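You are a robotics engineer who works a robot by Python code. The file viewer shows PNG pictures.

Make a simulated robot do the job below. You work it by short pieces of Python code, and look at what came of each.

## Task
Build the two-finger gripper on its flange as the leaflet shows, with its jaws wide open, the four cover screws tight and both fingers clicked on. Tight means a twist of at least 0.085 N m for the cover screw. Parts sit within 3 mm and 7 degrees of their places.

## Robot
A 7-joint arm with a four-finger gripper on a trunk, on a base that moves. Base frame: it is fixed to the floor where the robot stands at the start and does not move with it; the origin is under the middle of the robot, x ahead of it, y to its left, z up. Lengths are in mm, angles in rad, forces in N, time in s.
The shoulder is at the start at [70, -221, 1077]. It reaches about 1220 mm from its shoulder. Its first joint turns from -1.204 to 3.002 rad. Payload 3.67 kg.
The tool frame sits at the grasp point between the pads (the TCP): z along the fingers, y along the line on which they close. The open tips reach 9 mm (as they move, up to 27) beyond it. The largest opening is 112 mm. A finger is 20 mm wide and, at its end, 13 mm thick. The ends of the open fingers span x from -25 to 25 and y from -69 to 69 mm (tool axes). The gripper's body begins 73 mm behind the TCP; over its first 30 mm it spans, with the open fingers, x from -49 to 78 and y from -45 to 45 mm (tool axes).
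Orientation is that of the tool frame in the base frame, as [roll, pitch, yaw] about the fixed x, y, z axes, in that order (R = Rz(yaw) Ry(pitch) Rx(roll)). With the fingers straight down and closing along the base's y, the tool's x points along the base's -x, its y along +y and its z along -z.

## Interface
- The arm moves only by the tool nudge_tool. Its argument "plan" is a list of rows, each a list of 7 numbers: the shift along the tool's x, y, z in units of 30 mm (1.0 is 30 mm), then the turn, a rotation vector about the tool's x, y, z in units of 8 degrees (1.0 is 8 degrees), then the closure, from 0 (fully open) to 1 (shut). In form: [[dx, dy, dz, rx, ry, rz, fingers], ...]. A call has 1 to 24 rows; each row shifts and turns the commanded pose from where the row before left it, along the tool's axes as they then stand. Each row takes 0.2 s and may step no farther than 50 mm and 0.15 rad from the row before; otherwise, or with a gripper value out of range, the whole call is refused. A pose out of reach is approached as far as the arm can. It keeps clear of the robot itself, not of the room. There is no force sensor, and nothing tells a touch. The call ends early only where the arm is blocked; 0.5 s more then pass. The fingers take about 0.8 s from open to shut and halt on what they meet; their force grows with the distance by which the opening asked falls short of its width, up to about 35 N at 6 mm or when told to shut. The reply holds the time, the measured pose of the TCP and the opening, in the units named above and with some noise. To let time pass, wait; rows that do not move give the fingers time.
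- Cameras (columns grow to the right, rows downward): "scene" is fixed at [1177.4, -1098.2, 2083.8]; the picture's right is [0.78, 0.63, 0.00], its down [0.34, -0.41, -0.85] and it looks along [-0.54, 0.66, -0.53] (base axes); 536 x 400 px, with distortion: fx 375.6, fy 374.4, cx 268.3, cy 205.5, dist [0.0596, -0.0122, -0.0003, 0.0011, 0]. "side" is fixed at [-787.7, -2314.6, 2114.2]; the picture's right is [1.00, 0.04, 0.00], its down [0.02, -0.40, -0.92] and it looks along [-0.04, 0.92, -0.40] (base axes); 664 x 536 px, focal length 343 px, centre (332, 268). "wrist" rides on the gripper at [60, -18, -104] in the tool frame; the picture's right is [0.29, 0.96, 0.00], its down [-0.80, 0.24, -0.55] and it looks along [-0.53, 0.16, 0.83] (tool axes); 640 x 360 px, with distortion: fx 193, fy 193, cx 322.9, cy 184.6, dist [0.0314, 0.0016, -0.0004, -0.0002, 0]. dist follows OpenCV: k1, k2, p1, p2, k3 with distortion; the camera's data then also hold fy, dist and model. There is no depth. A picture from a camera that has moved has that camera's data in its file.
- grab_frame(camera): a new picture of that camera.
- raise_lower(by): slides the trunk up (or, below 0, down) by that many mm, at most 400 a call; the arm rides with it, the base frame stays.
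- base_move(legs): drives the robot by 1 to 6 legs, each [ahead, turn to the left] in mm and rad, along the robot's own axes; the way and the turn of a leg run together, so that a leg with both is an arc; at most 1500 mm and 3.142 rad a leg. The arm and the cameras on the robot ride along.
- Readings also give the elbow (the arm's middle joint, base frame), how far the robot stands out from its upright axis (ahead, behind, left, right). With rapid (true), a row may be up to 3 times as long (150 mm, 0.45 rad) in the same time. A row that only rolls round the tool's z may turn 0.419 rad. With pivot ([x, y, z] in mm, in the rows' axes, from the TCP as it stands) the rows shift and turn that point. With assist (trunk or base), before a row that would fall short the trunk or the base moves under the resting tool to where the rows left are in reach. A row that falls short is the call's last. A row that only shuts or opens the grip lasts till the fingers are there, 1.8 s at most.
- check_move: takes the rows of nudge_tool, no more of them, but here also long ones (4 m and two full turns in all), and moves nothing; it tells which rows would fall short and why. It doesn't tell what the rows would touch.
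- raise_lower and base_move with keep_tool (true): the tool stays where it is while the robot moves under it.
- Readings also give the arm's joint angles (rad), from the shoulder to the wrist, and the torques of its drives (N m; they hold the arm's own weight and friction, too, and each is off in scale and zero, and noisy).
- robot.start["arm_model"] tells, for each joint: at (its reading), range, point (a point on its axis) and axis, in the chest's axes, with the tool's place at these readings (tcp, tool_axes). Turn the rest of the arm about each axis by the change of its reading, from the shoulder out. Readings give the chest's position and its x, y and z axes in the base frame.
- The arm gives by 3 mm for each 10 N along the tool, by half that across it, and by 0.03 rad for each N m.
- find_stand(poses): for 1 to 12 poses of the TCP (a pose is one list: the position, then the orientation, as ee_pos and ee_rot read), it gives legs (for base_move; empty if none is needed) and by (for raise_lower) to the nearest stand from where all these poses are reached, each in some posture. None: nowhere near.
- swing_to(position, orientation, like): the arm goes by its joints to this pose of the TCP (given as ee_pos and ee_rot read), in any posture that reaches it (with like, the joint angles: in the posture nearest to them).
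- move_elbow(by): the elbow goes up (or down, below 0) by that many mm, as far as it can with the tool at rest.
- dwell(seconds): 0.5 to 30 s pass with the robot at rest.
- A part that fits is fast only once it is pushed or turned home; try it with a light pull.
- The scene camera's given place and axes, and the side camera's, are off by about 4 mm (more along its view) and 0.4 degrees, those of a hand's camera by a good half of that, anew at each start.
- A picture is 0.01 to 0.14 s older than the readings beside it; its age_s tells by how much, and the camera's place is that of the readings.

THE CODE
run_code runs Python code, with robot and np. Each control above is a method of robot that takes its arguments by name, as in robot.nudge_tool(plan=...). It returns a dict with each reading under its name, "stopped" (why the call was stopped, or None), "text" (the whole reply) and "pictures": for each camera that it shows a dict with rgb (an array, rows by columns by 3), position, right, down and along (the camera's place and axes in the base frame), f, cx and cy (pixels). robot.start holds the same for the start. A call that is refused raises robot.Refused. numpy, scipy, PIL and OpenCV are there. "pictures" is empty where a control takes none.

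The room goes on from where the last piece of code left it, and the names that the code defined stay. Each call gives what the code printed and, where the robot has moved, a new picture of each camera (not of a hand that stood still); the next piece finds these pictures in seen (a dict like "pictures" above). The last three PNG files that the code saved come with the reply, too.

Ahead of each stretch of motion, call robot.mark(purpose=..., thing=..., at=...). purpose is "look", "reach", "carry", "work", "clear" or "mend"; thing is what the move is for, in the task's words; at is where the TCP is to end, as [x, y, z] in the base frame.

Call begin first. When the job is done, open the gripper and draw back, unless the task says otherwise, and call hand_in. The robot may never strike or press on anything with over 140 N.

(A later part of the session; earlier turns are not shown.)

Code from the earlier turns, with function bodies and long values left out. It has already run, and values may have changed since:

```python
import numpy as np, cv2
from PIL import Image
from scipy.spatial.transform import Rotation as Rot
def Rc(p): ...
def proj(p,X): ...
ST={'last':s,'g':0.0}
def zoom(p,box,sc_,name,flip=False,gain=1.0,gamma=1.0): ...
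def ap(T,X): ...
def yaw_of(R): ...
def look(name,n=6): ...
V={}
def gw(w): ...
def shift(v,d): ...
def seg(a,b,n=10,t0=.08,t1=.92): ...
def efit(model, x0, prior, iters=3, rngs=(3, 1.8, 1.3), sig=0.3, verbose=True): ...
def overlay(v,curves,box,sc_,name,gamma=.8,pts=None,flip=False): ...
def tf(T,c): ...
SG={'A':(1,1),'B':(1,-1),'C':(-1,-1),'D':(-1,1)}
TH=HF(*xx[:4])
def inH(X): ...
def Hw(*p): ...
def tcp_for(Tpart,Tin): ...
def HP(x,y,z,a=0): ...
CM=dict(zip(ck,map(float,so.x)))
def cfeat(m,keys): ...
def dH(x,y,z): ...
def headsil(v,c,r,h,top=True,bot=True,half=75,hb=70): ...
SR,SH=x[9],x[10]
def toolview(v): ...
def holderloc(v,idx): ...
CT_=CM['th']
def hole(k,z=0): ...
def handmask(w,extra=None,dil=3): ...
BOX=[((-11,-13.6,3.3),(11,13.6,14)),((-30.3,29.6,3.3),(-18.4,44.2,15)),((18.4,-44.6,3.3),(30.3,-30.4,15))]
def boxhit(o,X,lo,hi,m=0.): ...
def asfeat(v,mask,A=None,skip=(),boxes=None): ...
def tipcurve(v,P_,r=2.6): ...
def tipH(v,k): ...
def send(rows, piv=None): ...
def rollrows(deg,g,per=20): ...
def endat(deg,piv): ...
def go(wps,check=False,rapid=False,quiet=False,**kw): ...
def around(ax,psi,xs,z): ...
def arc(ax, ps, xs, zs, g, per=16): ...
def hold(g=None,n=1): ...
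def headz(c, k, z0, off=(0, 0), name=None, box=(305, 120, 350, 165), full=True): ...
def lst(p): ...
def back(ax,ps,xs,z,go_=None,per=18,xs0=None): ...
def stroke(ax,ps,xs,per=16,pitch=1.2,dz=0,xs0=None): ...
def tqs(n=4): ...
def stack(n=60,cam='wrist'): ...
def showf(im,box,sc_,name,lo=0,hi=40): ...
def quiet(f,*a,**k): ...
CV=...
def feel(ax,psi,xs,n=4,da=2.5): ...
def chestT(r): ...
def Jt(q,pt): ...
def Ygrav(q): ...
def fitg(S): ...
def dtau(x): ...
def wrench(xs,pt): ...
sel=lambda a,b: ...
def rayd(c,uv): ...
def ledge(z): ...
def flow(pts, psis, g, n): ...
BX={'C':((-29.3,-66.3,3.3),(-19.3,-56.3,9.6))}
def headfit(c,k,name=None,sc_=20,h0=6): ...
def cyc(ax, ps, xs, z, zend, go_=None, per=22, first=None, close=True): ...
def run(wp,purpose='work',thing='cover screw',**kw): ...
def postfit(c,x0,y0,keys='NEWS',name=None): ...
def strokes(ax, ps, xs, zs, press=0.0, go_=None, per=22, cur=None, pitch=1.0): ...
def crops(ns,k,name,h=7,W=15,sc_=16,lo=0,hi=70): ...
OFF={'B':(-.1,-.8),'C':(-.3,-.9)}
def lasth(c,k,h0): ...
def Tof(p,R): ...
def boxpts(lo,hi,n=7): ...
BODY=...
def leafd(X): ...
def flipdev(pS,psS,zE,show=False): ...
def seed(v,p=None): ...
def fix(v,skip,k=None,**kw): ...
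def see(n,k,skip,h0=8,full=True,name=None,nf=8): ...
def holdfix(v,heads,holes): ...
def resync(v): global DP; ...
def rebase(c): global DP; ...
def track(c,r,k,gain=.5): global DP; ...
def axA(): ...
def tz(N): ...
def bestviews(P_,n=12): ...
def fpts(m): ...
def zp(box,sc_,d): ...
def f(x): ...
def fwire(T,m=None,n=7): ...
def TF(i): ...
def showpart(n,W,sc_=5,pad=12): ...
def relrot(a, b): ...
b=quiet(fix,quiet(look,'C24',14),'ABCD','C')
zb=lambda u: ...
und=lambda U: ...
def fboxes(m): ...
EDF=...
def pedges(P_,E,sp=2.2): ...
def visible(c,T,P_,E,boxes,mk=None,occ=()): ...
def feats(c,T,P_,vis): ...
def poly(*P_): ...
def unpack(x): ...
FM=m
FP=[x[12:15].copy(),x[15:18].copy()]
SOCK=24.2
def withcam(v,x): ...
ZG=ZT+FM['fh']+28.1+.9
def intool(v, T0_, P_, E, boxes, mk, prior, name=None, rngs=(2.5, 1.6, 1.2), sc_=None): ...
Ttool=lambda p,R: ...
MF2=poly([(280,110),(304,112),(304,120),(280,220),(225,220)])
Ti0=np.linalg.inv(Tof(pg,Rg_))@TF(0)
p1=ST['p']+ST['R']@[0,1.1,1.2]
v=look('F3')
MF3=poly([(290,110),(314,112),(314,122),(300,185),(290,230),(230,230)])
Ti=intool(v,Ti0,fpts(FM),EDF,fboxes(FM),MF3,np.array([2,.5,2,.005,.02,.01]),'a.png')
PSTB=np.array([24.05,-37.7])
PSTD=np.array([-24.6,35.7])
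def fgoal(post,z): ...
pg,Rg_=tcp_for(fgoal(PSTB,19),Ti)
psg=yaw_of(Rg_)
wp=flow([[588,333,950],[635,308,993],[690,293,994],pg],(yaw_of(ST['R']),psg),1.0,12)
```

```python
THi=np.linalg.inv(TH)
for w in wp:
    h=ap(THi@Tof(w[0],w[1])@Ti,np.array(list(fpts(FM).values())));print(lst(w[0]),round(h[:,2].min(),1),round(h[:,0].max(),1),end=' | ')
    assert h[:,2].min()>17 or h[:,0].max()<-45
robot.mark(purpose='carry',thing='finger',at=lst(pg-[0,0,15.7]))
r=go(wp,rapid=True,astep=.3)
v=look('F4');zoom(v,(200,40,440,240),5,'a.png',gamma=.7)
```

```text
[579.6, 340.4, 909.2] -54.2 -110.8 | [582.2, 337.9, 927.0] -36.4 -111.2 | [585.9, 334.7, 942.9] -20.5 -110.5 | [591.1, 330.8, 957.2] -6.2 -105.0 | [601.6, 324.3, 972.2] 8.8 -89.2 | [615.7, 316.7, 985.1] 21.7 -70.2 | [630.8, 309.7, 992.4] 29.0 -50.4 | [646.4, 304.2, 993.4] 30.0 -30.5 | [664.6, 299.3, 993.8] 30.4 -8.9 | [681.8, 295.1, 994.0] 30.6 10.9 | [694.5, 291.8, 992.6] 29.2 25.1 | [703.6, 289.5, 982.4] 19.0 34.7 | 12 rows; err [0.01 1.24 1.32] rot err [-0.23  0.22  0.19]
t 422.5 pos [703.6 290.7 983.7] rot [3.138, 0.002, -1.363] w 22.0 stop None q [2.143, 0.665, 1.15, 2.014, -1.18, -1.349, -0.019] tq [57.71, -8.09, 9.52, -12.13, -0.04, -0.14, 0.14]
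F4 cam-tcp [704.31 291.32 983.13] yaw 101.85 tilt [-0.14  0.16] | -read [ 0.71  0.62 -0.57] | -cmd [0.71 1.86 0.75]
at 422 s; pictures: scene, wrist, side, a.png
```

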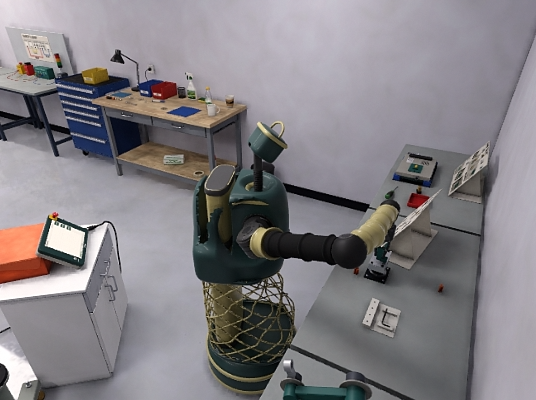

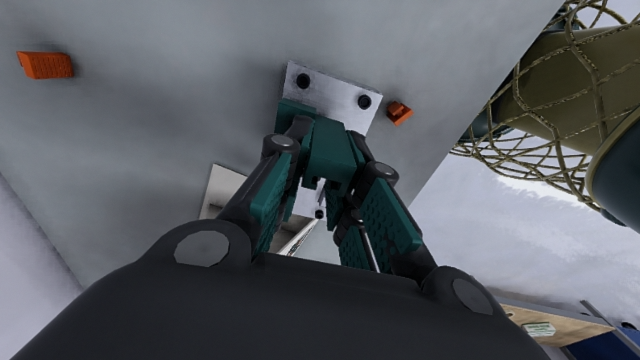

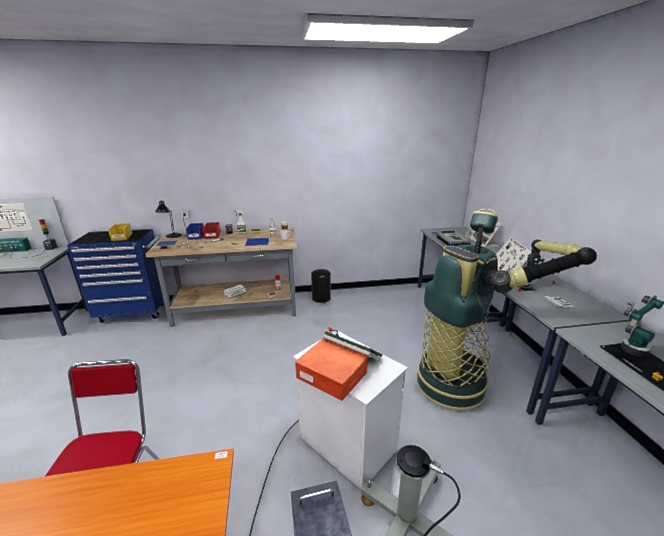

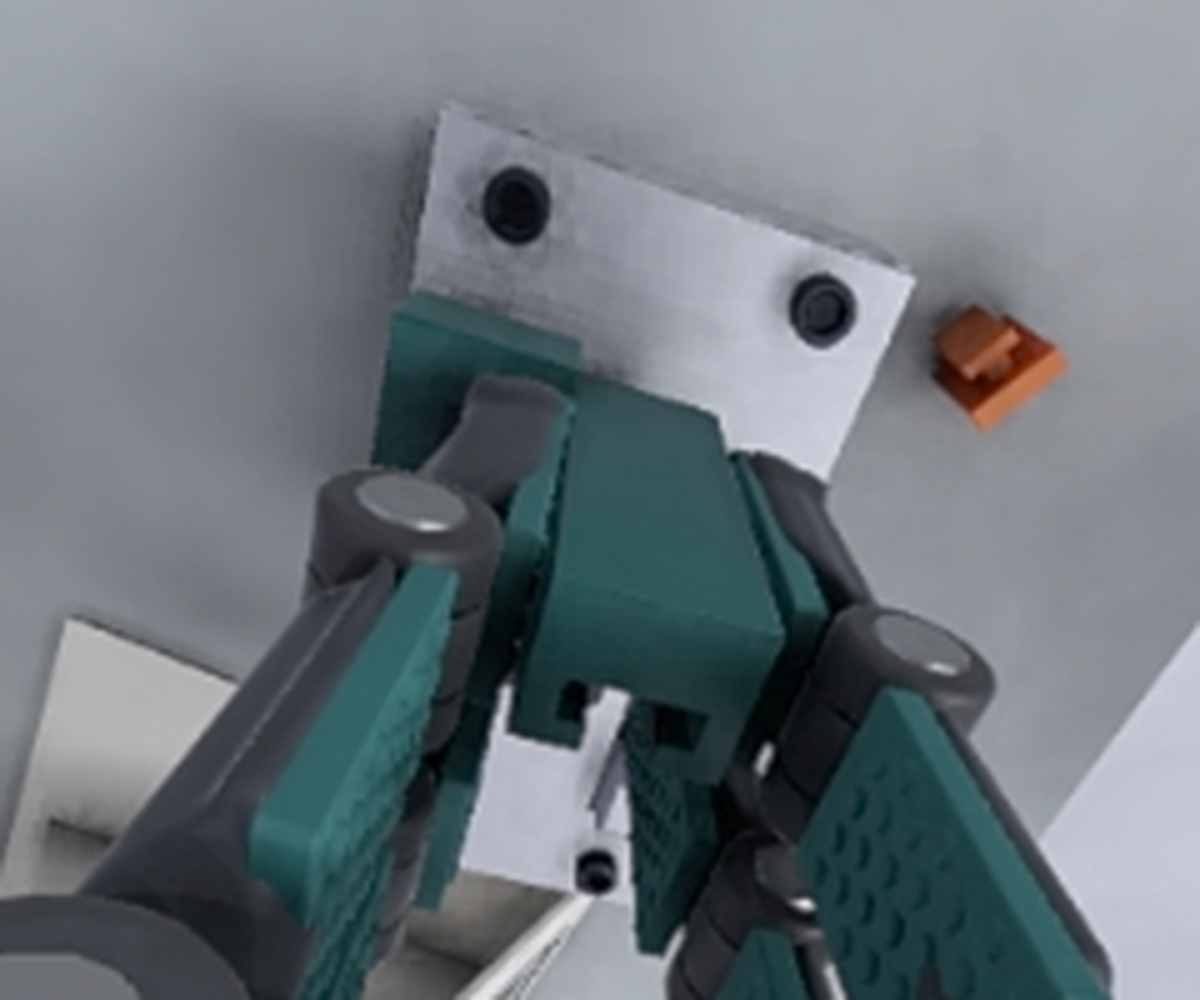

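```python
CV['C24']=b;CV['A21']=quiet(fix,seed(V['A21'],np.array([701.8,376.9,949.0])),'ABCD','A') if False else None
del CV['A21']
def headvis(c,P_,mk):
    out=[]
    for f_ in headsil(c,P_,SR,5.7,bot=2,half=80,hb=75):
        u=proj(c,f_[1]);ui=np.clip(np.round(u).astype(int),0,[639,359]);out.append((mk[ui[:,1],ui[:,0]]==0)&(u[:,0]>3)&(u[:,0]<636)&(u[:,1]>3)&(u[:,1]<356)&((f_[1]-c['position'])@Rc(c)[2]>30))
    return out
def headfe(c,P_,vis,h=5.7):return [(c,f_[1][o],f_[2][o],1,'gray') for f_,o in zip(headsil(c,P_,SR,h,bot=2,half=80,hb=75),vis) if o.any()]
HEAD={}
for k,ns in dict(B=['A22','A24','C20','C21','A13'],C=['A22','A24','B15','B17','D13','D14','C24'],D=['C22','C24','C23_'],A=['C20','C21','C22','C24']).items():
    cs=[CV[n] for n in ns if n in CV];P0=hole(k)+dH(*OFF[k],5.7)
    vs=[headvis(c,P0,handmask(c['read']['gripper_width'])*(0 if c is CV['C24'] else 1)) for c in cs]
    model=lambda x:sum([headfe(c,P0+dH(*x[:3]),vi,x[3]) for c,vi in zip(cs,vs)],[])
    x,sd,M=efit(model,[0,0,0,5.7],lambda x:[x[0]/.6,x[1]/.6,x[2]/.3,(x[3]-5.7-x[2])/.1],rngs=(2,1.5,1.2),verbose=False);HEAD[k]=P0+dH(*x[:3]);print(k,inH(HEAD[k]).round(2),sd.round(2),sum((m_[2]>0).sum() for m_ in M))
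def partmask(v,T,boxes,dil=2):
    mk=np.zeros((360,640),np.uint8)
    for lo,hi in boxes:
        u=proj(v,ap(T,boxpts(lo,hi,2)));cv2.fillPoly(mk,[cv2.convexHull(np.round(u).astype(np.int32))],1)
    return cv2.dilate(mk,np.ones((2*dil+1,)*2,np.uint8))
def fix2(v,mk,heads='ABCD',more=None,seedp=None,name=None,box=(200,20,440,240),st=1.5):
    c0=seed(v,seedp)
    for it in range(2):
        o=inH(c0['position']);ox,oy=36.72,69.5;F=[]
        for a,b in('BA','AD','DC','CB'):
            a_,b_=np.array(SG[a]),np.array(SG[b]);nrm=(a_+b_)/2
            F.append((seg((*(a_*[ox,oy]-[0,.15]),CT_),(*(b_*[ox,oy]-[0,.15]),CT_),36,.02,.98),-1 if (o[:2]*nrm).sum()>(np.array([ox,oy])*np.abs(nrm)).sum() else 0))
        for k in('sBn','sDn','sBi.12,.4','sDi.12,.4','sBo.6,.88','sDo.6,.88'):F.append((cfeat(CM,[k])[0][0],1))
        fs=[]
        for (X,T),pol in F:
            u=proj(c0,ap(TH,X));ok=((ap(TH,X)-c0['position'])@Rc(c0)[2]>30)&(u[:,0]>3)&(u[:,0]<636)&(u[:,1]>3)&(u[:,1]<356);ui=np.clip(np.round(u).astype(int),0,[639,359]);ok&=mk[ui[:,1],ui[:,0]]==0
            for lo,hi in BOX+list(BX.values()):ok&=~boxhit(o,X,lo,hi,1.2)
            if ok.sum()>=2:fs.append((X[ok],T[ok],pol))
        hv={k:headvis(c0,HEAD[k],mk) for k in heads};ex=more(c0) if more else []
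        model=lambda x:(lambda c:[(c,*tf(TH,(X,T)),pol,'gray') for X,T,pol in fs]+sum([headfe(c,HEAD[k],hv[k]) for k in heads],[])+[(c,)+e[1:] for e in ex])(shift(c0,x))
        x,sd,M=efit(model,np.zeros(6),lambda x:x/[st,st,st,.0015,.0015,.002],rngs=(3,2,1.2,1.),iters=4,verbose=False,sig=.4)
        c=withcam(c0,x);c0=seed(v,c['tcp'])
    print('tcp',c['tcp'].round(2),'yaw',round(yaw_of(c['R']),2),'tilt',(c['R'][:2,2]*57.3).round(2),'tcp-cmd',(c['tcp']-v['cmd'][0]).round(2),'sd',sd[:3].round(2),'n',sum((m_[2]>0).sum() for m_ in M))
    if name:overlay(c,[a[1] for a in model(x)],box,5,name,gamma=.7)
    return c
def inplace(c,Ti,Tg):
    Dm=np.linalg.inv(Tg)@Tof(c['tcp'],c['R'])@Ti;print('part from its goal',Dm[:3,3].round(2),'deg',np.degrees(Rot.from_matrix(Dm[:3,:3]).as_rotvec()).round(2));return Dm
MKF=np.maximum(handmask(22),partmask(toolview(V['F4']),Ti,fboxes(FM)))
c=fix2(V['F4'],MKF,name='a.png');Ti=intool(V['F4'],Ti,fpts(FM),EDF,fboxes(FM),MF3,np.array([1,.3,1,.005,.02,.01]));Dm=inplace(c,Ti,fgoal(PSTB,15))
```

```text
B [ 23.64 -61.34   9.29] [0.03 0.04 0.06 0.08] 130
C [-24.17 -61.7    9.  ] [0.02 0.03 0.05 0.05] 180
D [-24.    59.67   8.89] [0.06 0.1  0.11 0.08] 52
A [23.69 59.73  8.64] [0.05 0.08 0.08 0.07] 104
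tcp [702.64 289.95 982.61] yaw 101.87 tilt [-0.13  0.16] tcp-cmd [-0.95  0.5   0.24] sd [0.24 0.2  0.22] n 125
in tool [15.04 -0.16 45.65] drot [ 0.17 -0.14  0.2 ] sd [0.07 0.07 0.16] [0.08 0.08 0.15] [('Tfl-Sl', -0.1), ('Sr-Tfr', -0.6), ('Tfr-Tbr', 0.2), ('Tbr-Tbl', 0.2), ('Tbl-Tfl', 0.0), ('Tbr-Bbr', -0.0), ('Tbl-Bbl', 0.0), ('Bbr-Bbl', -0.0), ('Ffl-Ffr', None), ('Ffl-Fbl', 0.1), ('Fbl-Fbr', 0.3), ('Gbl-Gbr', -0.1), ('Fbl-Gbl', -0.9), ('Sr-Zr', None), ('Hbl-Hbr', 0.1), ('Hbl-Hfl', -0.0), ('Hbr-Hfr', 0.4), ('Hfl-Ll', -0.1), ('Hfr-Lr', 0.1)]
part from its goal [ 0.85 -0.63  4.43] deg [-0.03  0.02 -0.05]
at 422 s; pictures: a.png
```

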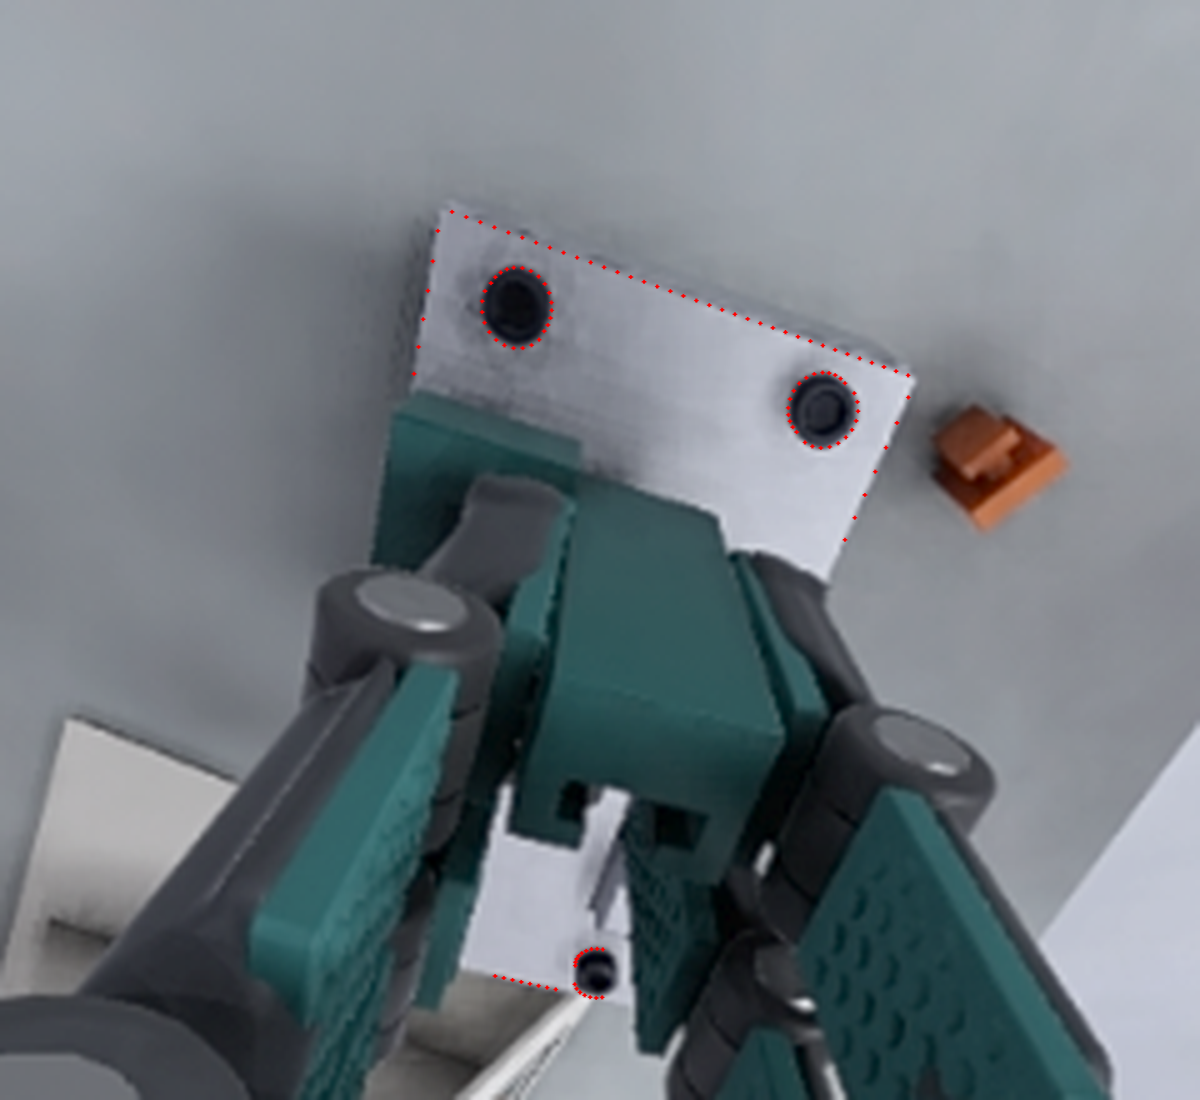

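```python
Tg=fgoal(PSTB,15);rebase(c);dd=-Tg[:3,:3]@np.r_[Dm[:2,3],0]
r=go([(ST['p']+dd-[0,0,3.2],None,None),(ST['p']+dd-[0,0,9.4],None,None,3.5)])
v=look('F5');c=fix2(v,MKF);Ti2=intool(v,Ti,fpts(FM),EDF,fboxes(FM),MF3,np.array([1,.3,1,.005,.02,.01]));Dm=inplace(c,Ti2,Tg);wrench([r],[15,-24,45])
```

```text
3 rows; err [-0.1   0.7   0.99] rot err [-0.12  0.24  0.07]
t 423.3 pos [703.5 290.2 974.2] rot [3.138, 0.004, -1.365] w 22.0 stop None q [2.136, 0.663, 1.138, 2.018, -1.19, -1.335, -0.016] tq [58.98, -7.09, 9.62, -12.17, -0.08, -0.12, 0.21]
F5 cam-tcp [704.19 291.09 973.46] yaw 101.68 tilt [-0.02  0.15] | -read [ 0.69  0.89 -0.74] | -cmd [0.59 1.59 0.24]
tcp [703.57 289.87 973.11] yaw 101.7 tilt [-0.    0.13] tcp-cmd [-0.03  0.37 -0.1 ] sd [0.23 0.19 0.21] n 123
in tool [15.03 -0.12 45.67] drot [-0.02  0.01 -0.09] sd [0.06 0.06 0.16] [0.08 0.08 0.15] [('Tfl-Sl', -0.1), ('Sr-Tfr', -0.6), ('Tfr-Tbr', 0.2), ('Tbr-Tbl', 0.0), ('Tbl-Tfl', 0.0), ('Tbr-Bbr', -0.0), ('Tbl-Bbl', 0.0), ('Bbr-Bbl', -0.0), ('Ffl-Ffr', None), ('Ffl-Fbl', 0.1), ('Fbl-Fbr', 0.1), ('Gbl-Gbr', -0.0), ('Fbl-Gbl', -0.4), ('Sr-Zr', None), ('Hbl-Hbr', 0.1), ('Hbl-Hfl', -0.0), ('Hbr-Hfr', 0.3), ('Hfl-Ll', -0.1), ('Hfr-Lr', 0.1)]
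part from its goal [-0.05 -0.33 -5.07] deg [ 0.04  0.11 -0.13]
1 F [-0.5 -0.9 -1.3] M [-0.   -0.01  0.07] sd [0.63 0.63 1.2  0.08]
at 423 s; pictures: scene, wrist, side
```

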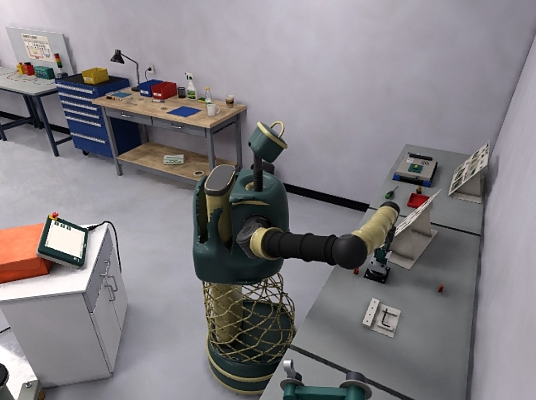

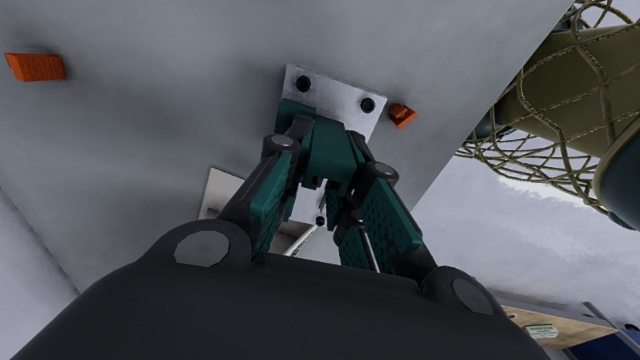

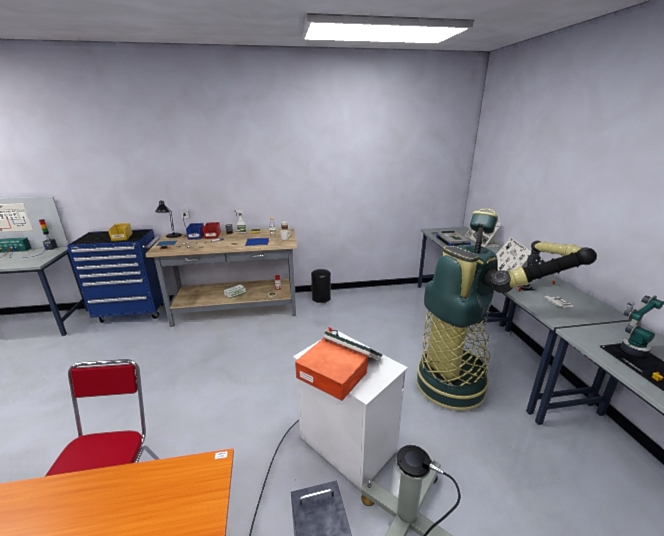

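```python
def chk(n,Tg,mk=None,pt=[15,-24,45],mf=None):
    global Ti,c,Dm
    r=ST['last'];v=quiet(look,n);F=quiet(wrench,[r],pt)
    c=quiet(fix2,v,MKF if mk is None else mk,seedp=ST['p']+[0,0,F[2]*.33]);Ti=quiet(intool,v,Ti,fpts(FM),EDF,fboxes(FM),MF3 if mf is None else mf,np.array([1,.3,1.5,.01,.02,.01]))
    print(n,'F',F[:3].round(1),'tcp-cmd',(c['tcp']-ST['p']).round(1),'in tool',Ti[:3,3].round(2),'w',r['gripper_width'],end=' ');Dm=inplace(c,Ti,Tg)
Tg=fgoal(PSTB,CT_)
robot.mark(purpose='work',thing='finger',at=lst(ST['p']-[0,0,6.5]))
r=go([(ST['p']+dH(0,-.2,-10.6),None,None,3.6)]);chk('F6',Tg)
```

```text
3 rows; err [1.06 1.09 6.59] rot err [-0.19 -0.54  0.01]
t 424.1 pos [704.7 290.4 969.2] rot [-3.132, 0.0, -1.366] w 22.0 stop None q [2.136, 0.66, 1.129, 2.023, -1.206, -1.326, -0.007] tq [48.57, -8.35, 5.16, -6.76, 0.51, -0.25, 0.23]
F6 F [ 0.4  1.4 12.4] tcp-cmd [-0.5  0.6  5.6] in tool [15.03 -0.15 45.7 ] w 22.0 part from its goal [-0.1  -0.33  1.64] deg [0.16 0.68 0.06]
at 424 s; pictures: scene, wrist, side
```

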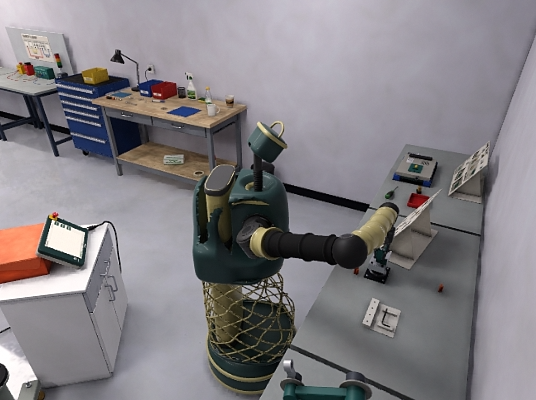

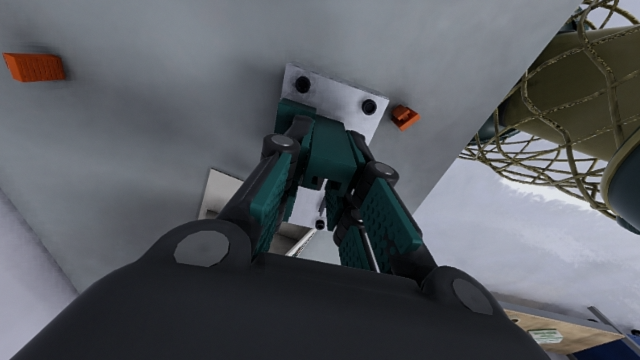

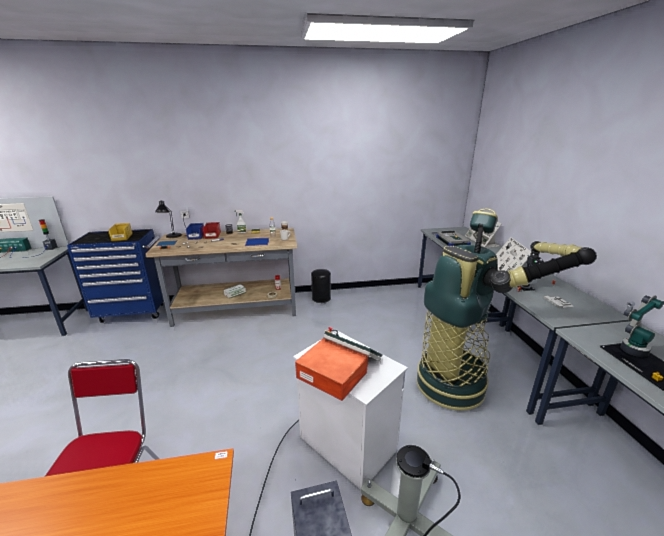

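```python
def lean(p,R,Tg,deg,pt=(-24.2,0,8)):
    P_=ap(Tg,np.array(pt,float)).ravel();Q=Rot.from_rotvec(Tg[:3,:3]@np.radians(deg)).as_matrix();return P_+Q@(p-P_),Q@R
R00=ST['R'].copy();p1,R1=lean(ST['p'],ST['R'],Tg,[-.25,-.9,0])
r=go([(p1-[0,0,5],R1,None,3)]);chk('F7',Tg)
```

```text
2 rows; err [ 0.81  1.23 11.04] rot err [-0.44 -0.86  0.07]
t 424.9 pos [705.  290.5 969.1] rot [3.14, -0.001, -1.365] w 22.0 stop None q [2.135, 0.66, 1.129, 2.016, -1.196, -1.328, -0.016] tq [43.3, -8.74, 2.99, -5.85, 0.15, -0.03, 0.26]
F7 F [-0.2 -0.3 19.7] tcp-cmd [-0.6  0.8 10.1] in tool [15.06 -0.31 45.64] w 22.0 part from its goal [-0.19 -0.34  1.7 ] deg [0.32 0.31 0.18]
at 425 s; pictures: scene, wrist, side
```

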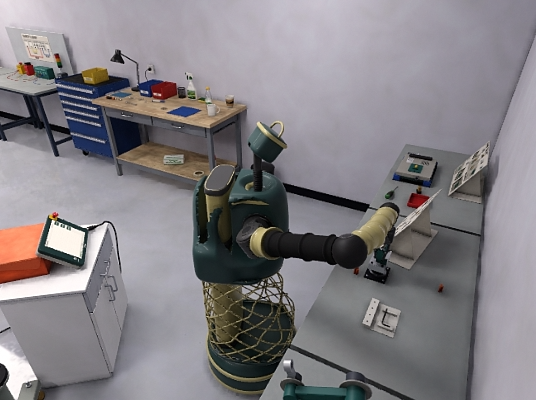

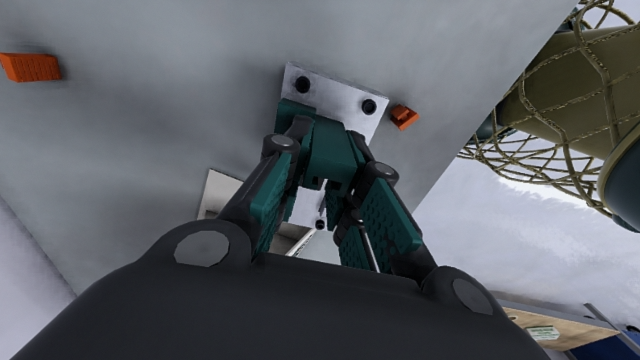

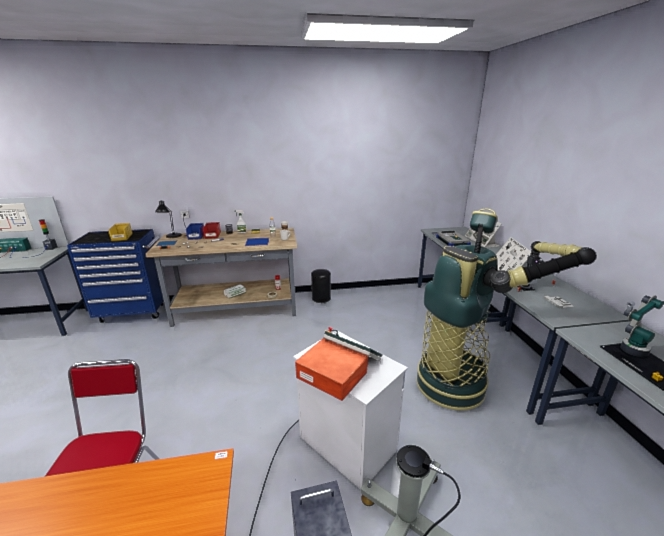

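```python
p1,R1=lean(ST['p'],ST['R'],Tg,[.25,.9,0])
r=go([(p1+[0,0,10.4+2.8],R1,None,5)]);chk('F8',Tg)
```

```text
3 rows; err [ 1.58  1.4  -1.42] rot err [-0.14  0.36 -0.04]
t 425.8 pos [705.3 290.7 969.4] rot [3.136, 0.004, -1.367] w 22.0 stop None q [2.128, 0.665, 1.138, 2.021, -1.203, -1.33, -0.012] tq [63.03, -6.57, 11.37, -13.95, -0.26, -0.25, 0.15]
F8 F [-0.2 -1.5 -6.8] tcp-cmd [ 0.1  0.5 -2.2] in tool [15.09 -0.33 45.61] w 22.0 part from its goal [-0.38 -0.07  2.18] deg [0.24 0.41 0.33]
at 426 s; pictures: scene, wrist, side
```

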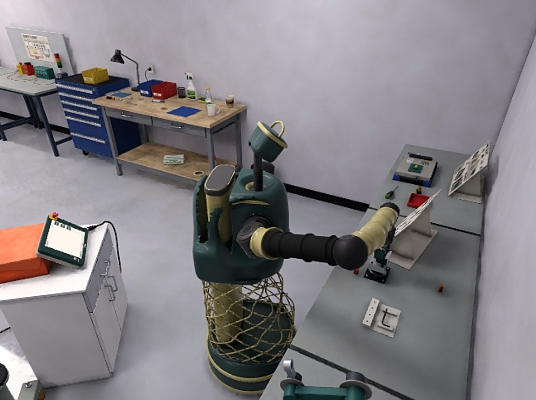

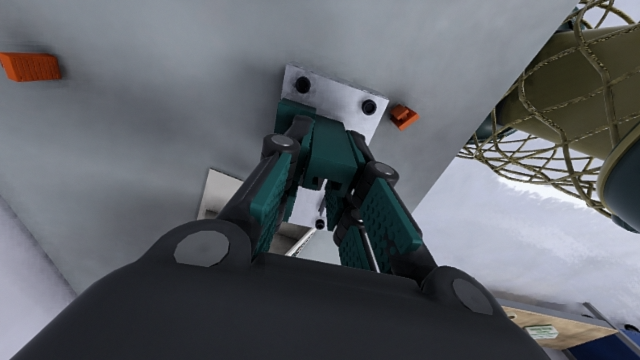

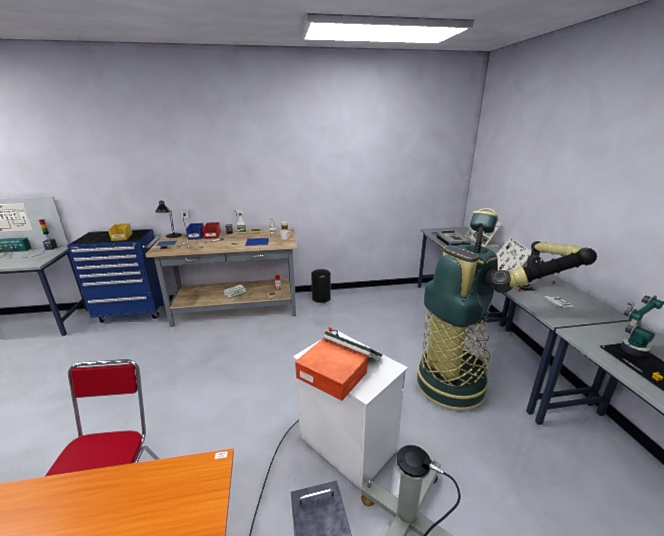

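```python
TF1=Tof(c['tcp'],c['R'])@Ti;print(inH(TF1[:3,3]))
robot.mark(purpose='clear',thing='finger',at=lst(ST['p']+dH(0,28,10)))
r=go(hold(gw(37))+[(ST['p']+dH(0,28,10),None,None)])
PF2=np.degrees(FP[1][2])+90;pg,Rg_=around(FP[1][:2],PF2,15,ZG+45)
wp=flow([[655,365,988],[590,450,980],[540,575,950],pg],(101.7,PF2),gw(37),9)
print([lst(w[0]) for w in wp],[round(leafd(w[0]+BODY@w[1].T)) for w in wp])
robot.mark(purpose='reach',thing='finger',at=lst(pg-[0,0,45]))
r=go(wp,step=49.5)
v=look('F9');Ti0=np.linalg.inv(Tof(v['tcp']+[.3,-1,-.5],v['R']))@TF(1);print(Ti0.round(2))
MF9=poly([(278,108),(304,110),(304,120),(280,220),(225,220)],[(352,130),(400,130),(400,230),(335,230),(335,170),(345,165)])
Ti=intool(v,Ti0,fpts(FM),EDF,fboxes(FM),MF9,np.array([3,3,2,.005,.005,.03]),'a.png',rngs=(4,2,1.2))
```

```text
[  0.23 -37.63   5.51]
2 rows; err [0.74 2.26 0.18] rot err [-0.08  0.08  0.19]
t 426.9 pos [698.9 319.  981. ] rot [3.141, 0.004, -1.363] w 36.8 stop None q [2.135, 0.606, 1.148, 1.976, -1.173, -1.328, -0.003] tq [59.48, -6.07, 9.4, -12.01, -0.1, -0.14, 0.2]
[[673.8, 343.2, 986.5], [648.8, 372.4, 987.9], [621.8, 404.3, 985.6], [596.6, 438.8, 981.4], [576.4, 477.4, 976.0], [558.3, 521.1, 967.3], [544.0, 561.7, 955.5], [535.0, 592.5, 938.3], [529.5, 616.4, 911.1]] [50, 36, 44, 50, 64, 75, 82, 81, 72]
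9 rows; err [-0.15  0.14  1.64] rot err [ 0.02 -0.02 -0.04]
t 429.2 pos [529.4 616.5 912.7] rot [-3.141, 0.0, -0.763] w 36.8 stop None q [1.923, -0.024, 1.276, 1.517, -1.192, -1.307, -0.393] tq [66.65, 1.46, 10.15, -11.84, -0.18, -0.3, 0.36]
F9 cam-tcp [530.55 617.14 912.75] yaw 136.19 tilt [0.28 0.05] | -read [1.15 0.64 0.05] | -cmd [1.   0.78 1.7 ]
[[-0.   -1.    0.   13.64]
 [-1.    0.   -0.    1.07]
 [ 0.   -0.   -1.   91.95]
 [ 0.    0.    0.    1.  ]]
in tool [11.06  4.27 93.81] drot [ 0.13  0.35 -0.94] sd [0.2  0.26 0.64] [0.2  0.15 0.36] [('Tfl-Sl', None), ('Sr-Tfr', 0.0), ('Tfr-Tbr', 0.1), ('Tbr-Tbl', -0.0), ('Tbl-Tfl', None), ('Tfl-Bfl', 0.9), ('Tfr-Bfr', -0.3), ('Tbr-Bbr', None), ('Bfl-Bfr', 0.1), ('Bfr-Bbr', None), ('Ffl-Ffr', 0.1), ('Ffl-Fbl', -0.8), ('Gfl-Gfr', -0.1), ('Ffl-Gfl', -0.2), ('Sl-Zl', -0.0), ('Sr-Zr', 0.2), ('Zl-Zr', None), ('Hbl-Hbr', -0.1), ('Hbl-Hfl', None), ('Hbr-Hfr', 0.3), ('Hfl-Ll', 0.2), ('Hfr-Lr', None)]
at 429 s; pictures: scene, wrist, side, a.png
```

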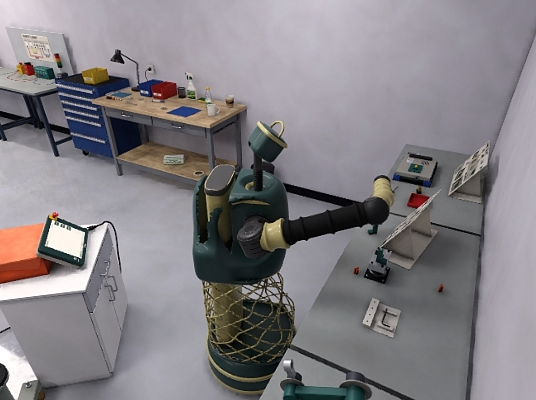

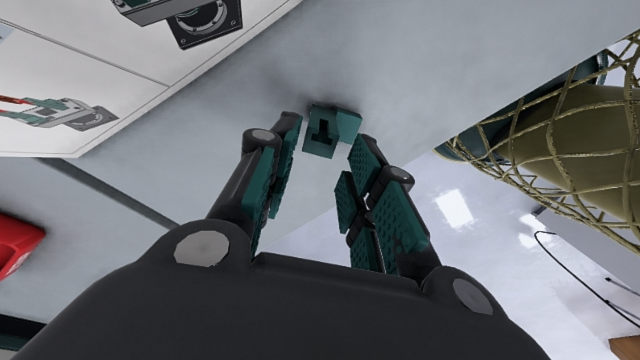

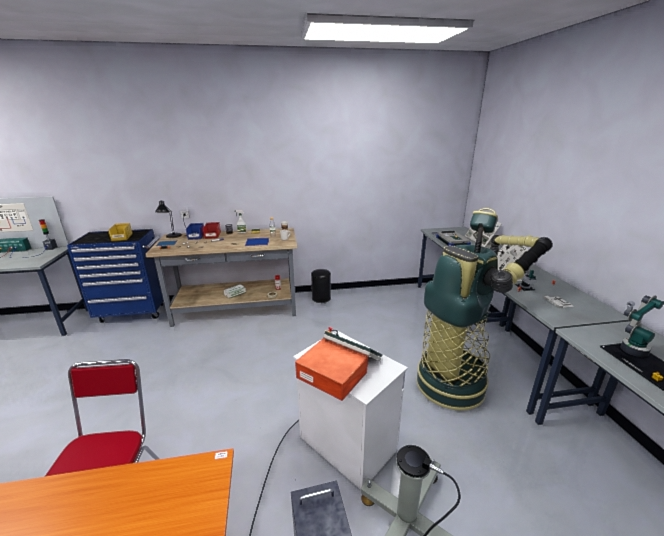

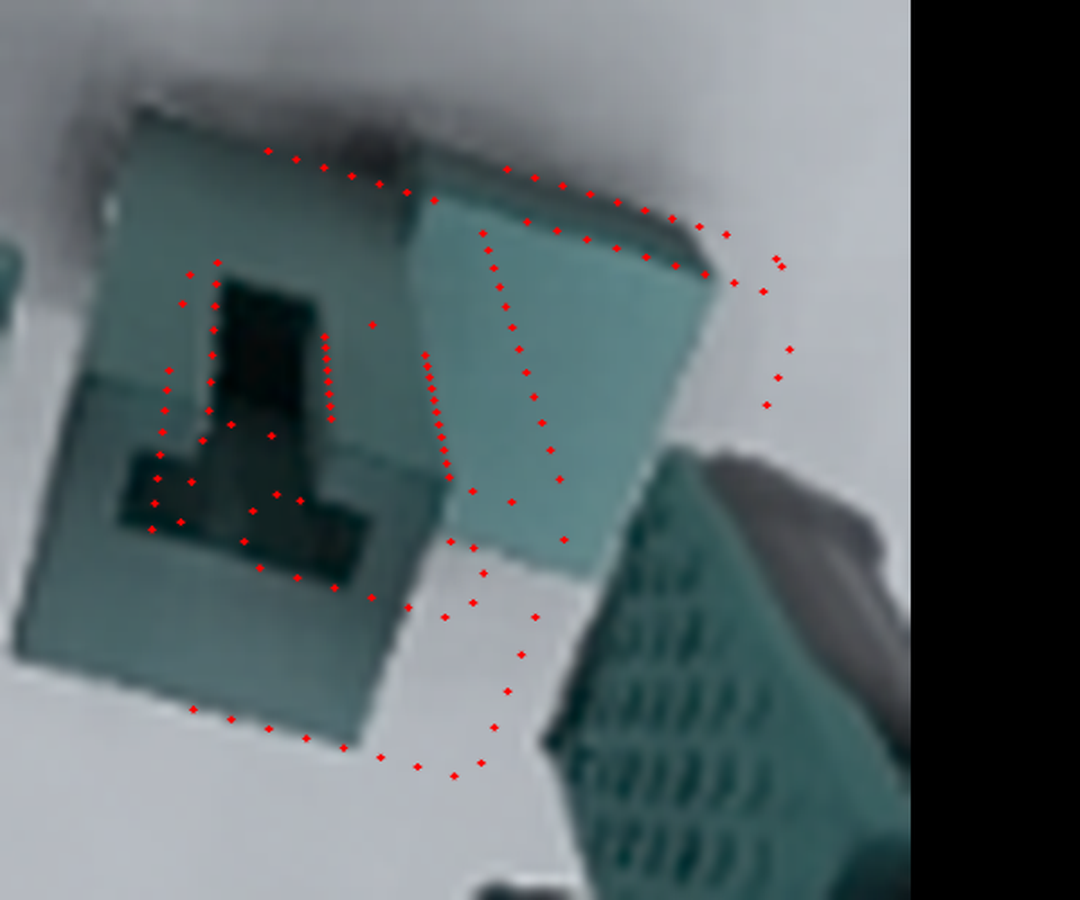

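```python
Ti0[:3,3]=[11.3,-2.8,93]
Ti=intool(V['F9'],Ti0,fpts(FM),EDF,fboxes(FM),MF9,np.array([3,3,2,.005,.005,.03]),'a.png')
```

```text
in tool [11.74 -3.32 92.07] drot [0.13 0.25 0.27] sd [0.15 0.18 0.48] [0.13 0.12 0.22] [('Tfl-Sl', -0.6), ('Sr-Tfr', -0.4), ('Tbr-Tbl', -0.0), ('Tbl-Tfl', 0.1), ('Tfl-Bfl', 0.2), ('Bfl-Bfr', 0.1), ('Ffl-Ffr', 0.2), ('Ffl-Fbl', -0.1), ('Fbl-Fbr', 0.2), ('Gfl-Gfr', -0.3), ('Ffl-Gfl', -0.1), ('Sl-Zl', -0.0), ('Sr-Zr', -0.1), ('Zl-Zr', 0.1), ('Hbl-Hbr', 0.2), ('Hbl-Hfl', -0.3), ('Hbr-Hfr', -0.1), ('Hfl-Ll', -0.2), ('Hfr-Lr', 0.2)]
at 429 s; pictures: a.png
```

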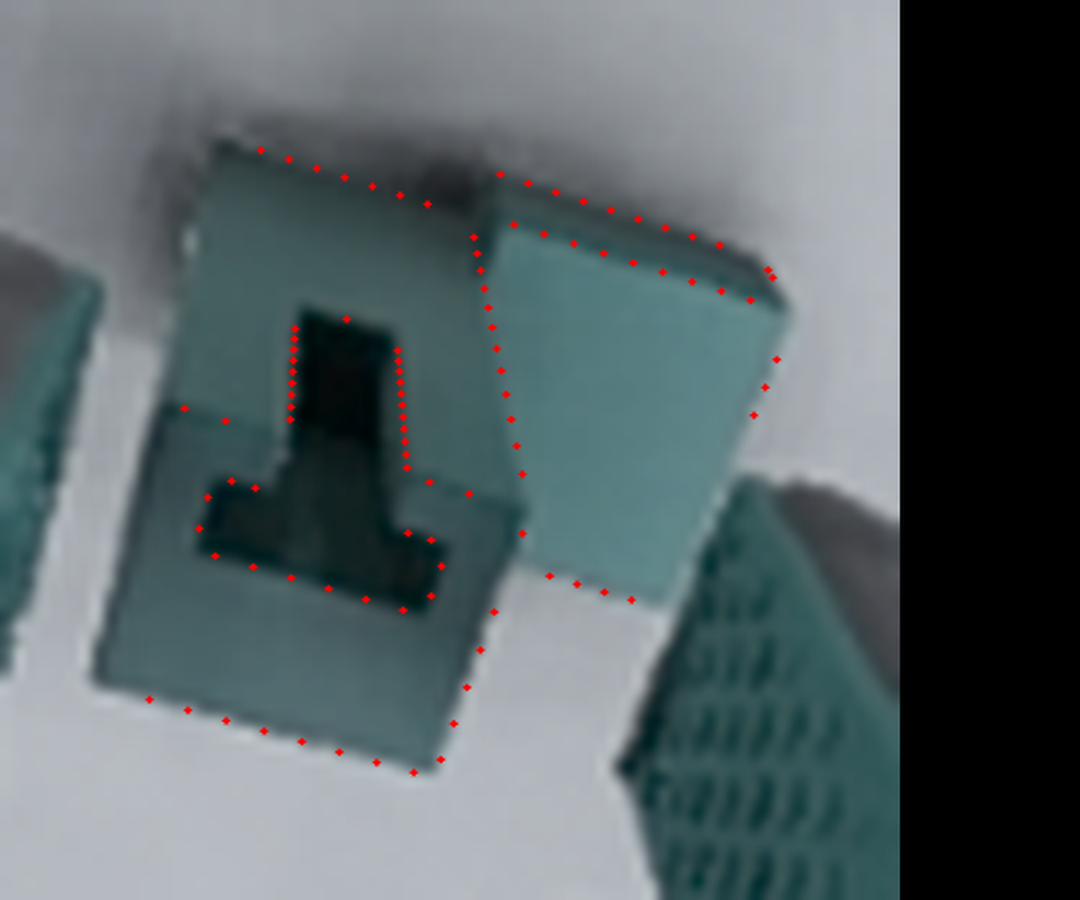

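```python
dv_=Ti[:3,3]-[15,0,45.7]
r=go([(ST['p']+ST['R']@(dv_*[1,1,.4]),None,None),(ST['p']+ST['R']@dv_,None,None)])
v=look('F10');Ti0=Ti.copy();Ti0[:3,3]=[15,0,45.7]
MF10=poly([(278,108),(304,110),(304,120),(280,220),(225,220)],[(355,130),(400,130),(400,230),(362,230),(362,170),(352,145)])
Ti=intool(v,Ti0,fpts(FM),EDF,fboxes(FM),MF10,np.array([2,2,2,.005,.005,.02]),'a.png')
```

```text
2 rows; err [ 0.52 -0.82  3.11] rot err [-0.05 -0.11 -0.04]
t 430.2 pos [530.  620.2 867.8] rot [-3.141, -0.002, -0.763] w 36.8 stop None q [1.878, -0.04, 1.236, 1.51, -1.23, -1.262, -0.384] tq [68.27, 0.93, 9.3, -10.69, -0.16, -0.32, 0.2]
F10 cam-tcp [531.53 621.11 866.22] yaw 136.2 tilt [ 0.38 -0.02] | -read [ 1.53  0.91 -1.58] | -cmd [2.05 0.09 1.53]
in tool [14.3   0.19 46.31] drot [ 0.1  -0.08 -0.33] sd [0.08 0.08 0.19] [0.08 0.09 0.15] [('Tfl-Sl', -0.1), ('Sr-Tfr', 0.0), ('Tfr-Tbr', 0.8), ('Tbr-Tbl', -0.1), ('Tbl-Tfl', 0.2), ('Tfl-Bfl', -0.1), ('Tfr-Bfr', 0.1), ('Tbr-Bbr', 0.0), ('Bfl-Bfr', -0.0), ('Bfr-Bbr', -0.1), ('Ffl-Ffr', 0.0), ('Fbl-Fbr', -0.3), ('Gfl-Gfr', 0.0), ('Ffl-Gfl', 0.2), ('Sl-Zl', -0.1), ('Sr-Zr', 0.1), ('Zl-Zr', 0.1), ('Hbl-Hbr', 0.0), ('Hbl-Hfl', -0.1), ('Hbr-Hfr', 0.0), ('Hfl-Ll', -0.1), ('Hfr-Lr', -0.0)]
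at 430 s; pictures: scene, wrist, side, a.png
```

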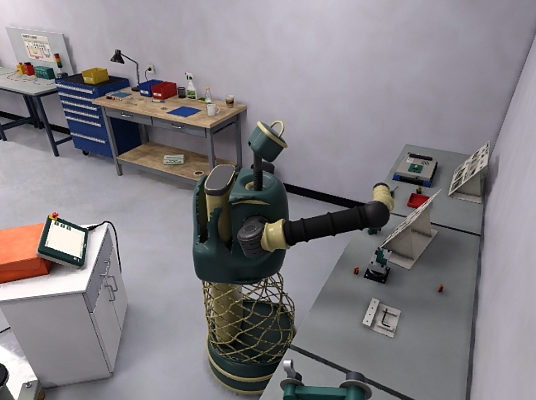

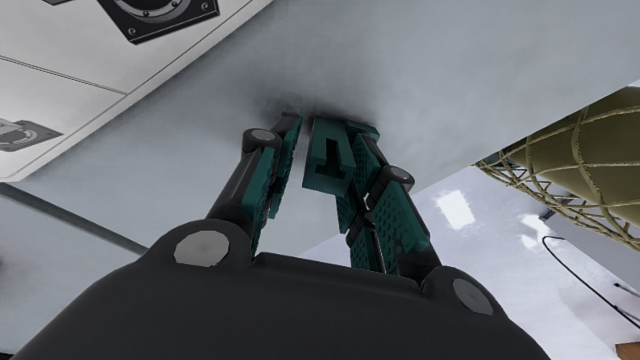

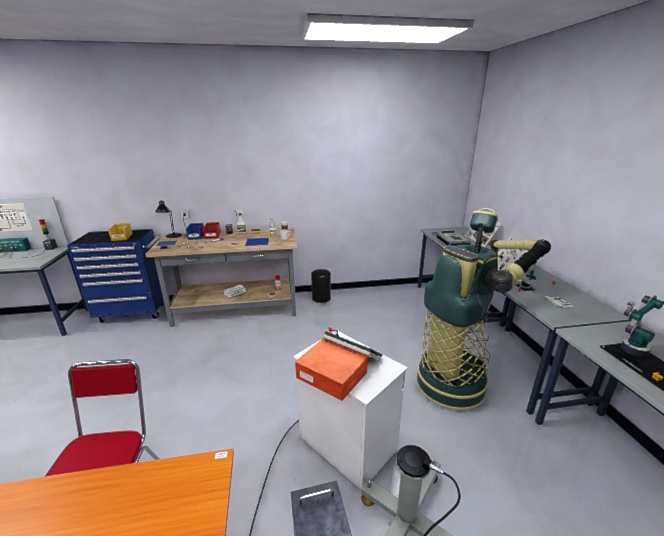

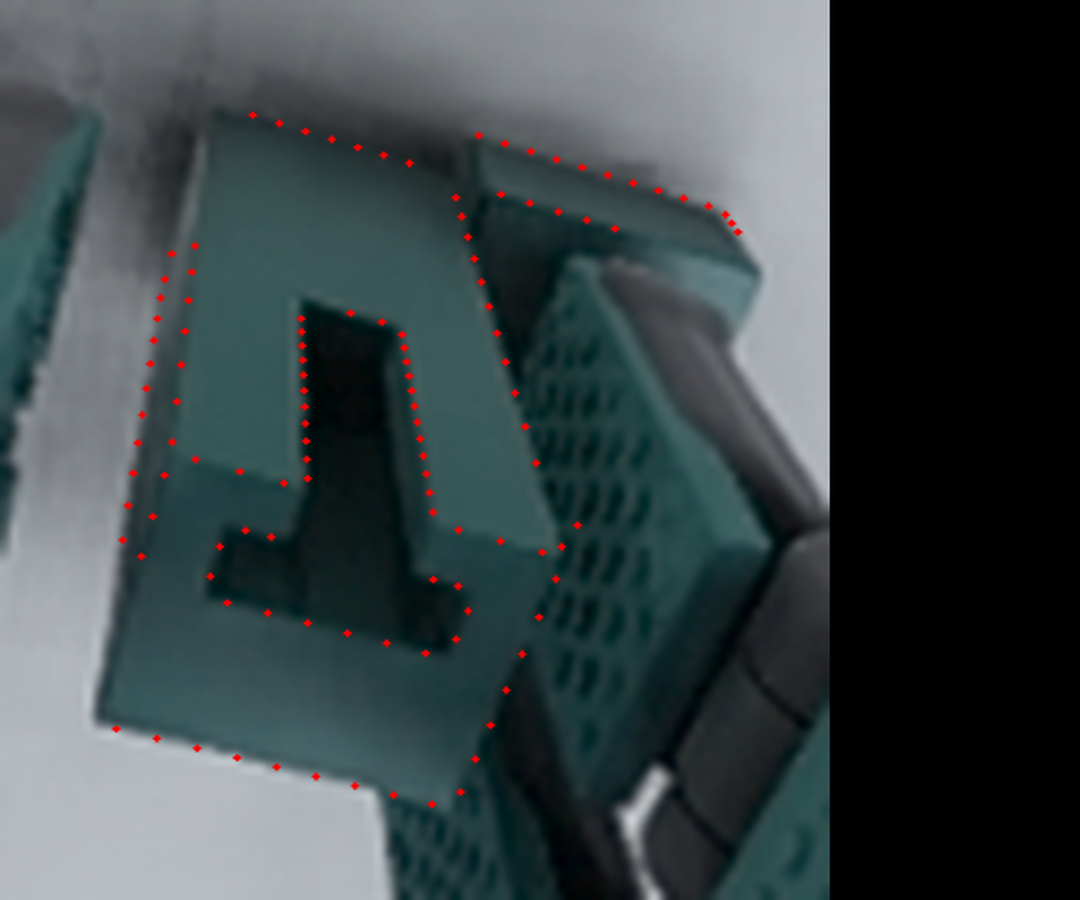

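```python
r=go(hold(1.0))
robot.mark(purpose='carry',thing='finger',at=lst(Hw(0,51,CT_+48)))
r=go([(ST['p']+[0,0,25],None,None,14)])
v=look('F11');MF11=poly([(290,110),(311,112),(311,122),(298,185),(290,230),(230,230)],[(349,130),(400,130),(400,230),(362,230),(362,170),(352,145)])
Ti0=Ti.copy();Ti0[1,3]=0;Ti=intool(v,Ti0,fpts(FM),EDF,fboxes(FM),MF11,np.array([1,.4,1,.005,.02,.01]),'b.png')
pg,Rg_=tcp_for(fgoal(PSTD,19),Ti);psg=yaw_of(Rg_);print(pg,psg,Rg_[:2,2]*57.3);ST['p']=ST['p']+[0,0,1.]
wp=flow([[545,565,950],[590,450,990],[655,378,994],pg],(yaw_of(ST['R']),psg),1.0,12);wp[-1]=(pg,Rg_,1.0)
for w in wp:
    X=ap(Tof(w[0],w[1])@Ti,np.array(list(fpts(FM).values())));h=ap(THi,X);print(lst(w[0]),round(h[:,2].min(),1),round(min(leafd(X),leafd(w[0]+BODY@w[1].T))),end=' | ')
    assert h[:,2].min()>17 or h[:,0].max()<-45 or h[:,1].min()>80
if 21<r['gripper_width']<23 and abs(Ti[2,3]-46.3)<1:
    r=go(wp,step=49.5)
    v=look('F12');MKF=np.maximum(handmask(22),partmask(toolview(v),Ti,fboxes(FM)));zoom(v,(200,0,440,200),5,'a.png',gamma=.7)
```

```text
1 rows; err [ 1.02 -0.52  3.01] rot err [-0.05 -0.11 -0.04]
t 430.8 pos [530.5 620.5 867.7] rot [-3.141, -0.002, -0.763] w 22.0 stop None q [1.878, -0.04, 1.236, 1.51, -1.23, -1.262, -0.386] tq [66.38, 0.7, 10.08, -10.83, -0.07, -0.23, 0.33]
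2 rows; err [0.32 2.58 2.21] rot err [-0.05 -0.27 -0.16]
t 431.7 pos [529.8 623.6 891.9] rot [-3.139, -0.004, -0.765] w 22.0 stop None q [1.899, -0.037, 1.262, 1.503, -1.211, -1.292, -0.393] tq [66.87, 1.02, 9.95, -11.61, -0.08, -0.26, 0.06]
F11 cam-tcp [531.74 623.19 891.52] yaw 136.26 tilt [0.29 0.  ] | -read [ 1.94 -0.41 -0.38] | -cmd [2.26 2.16 1.83]
in tool [13.83  0.06 46.76] drot [ 0.05 -0.14  0.09] sd [0.08 0.11 0.19] [0.09 0.08 0.16] [('Tfl-Sl', -0.1), ('Sr-Tfr', -0.2), ('Tfr-Tbr', 0.2), ('Tbr-Tbl', -0.2), ('Tbl-Tfl', 0.2), ('Tfl-Bfl', 0.1), ('Tfr-Bfr', -0.1), ('Tbr-Bbr', -0.6), ('Bfl-Bfr', -0.1), ('Bfr-Bbr', None), ('Ffl-Ffr', -0.1), ('Fbl-Fbr', None), ('Gfl-Gfr', 0.0), ('Ffl-Gfl', 0.3), ('Sl-Zl', -0.0), ('Sr-Zr', 0.1), ('Zl-Zr', -0.1), ('Hbl-Hbr', 0.0), ('Hbl-Hfl', 0.1), ('Hbr-Hfr', 0.1), ('Hfl-Ll', -0.1), ('Hfr-Lr', 0.1)]
[689.27 360.53 983.21] 101.35458089000065 [-0.02 -0.15]
[533.4, 604.3, 914.4] -49.9 71 | [538.9, 585.0, 935.0] -29.3 76 | [545.5, 563.3, 951.0] -13.3 78 | [553.8, 537.3, 964.2] -0.1 78 | [564.1, 507.7, 976.1] 11.8 75 | [576.2, 477.6, 985.2] 20.8 69 | [589.7, 450.5, 990.0] 25.7 60 | [606.7, 425.5, 991.9] 27.6 52 | [627.3, 401.9, 993.3] 29.0 43 | [648.7, 382.6, 994.0] 29.7 31 | [668.9, 369.4, 991.6] 27.3 30 | [689.3, 360.5, 983.2] 19.0 26 | 12 rows; err [2.43 0.17 0.09] rot err [ 0.22 -0.1   0.09]
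t 434.5 pos [691.7 360.7 983.3] rot [-3.14, 0.001, -1.371] w 22.0 stop None q [2.115, 0.524, 1.166, 1.908, -1.157, -1.325, 0.014] tq [61.77, -5.63, 9.82, -12.37, -0.12, -0.19, 0.21]
F12 cam-tcp [691.88 361.08 983.02] yaw 101.49 tilt [0.04 0.04] | -read [ 0.18  0.38 -0.28] | -cmd [ 2.6   0.55 -0.19]
at 434 s; pictures: scene, wrist, side, b.png, a.png
```

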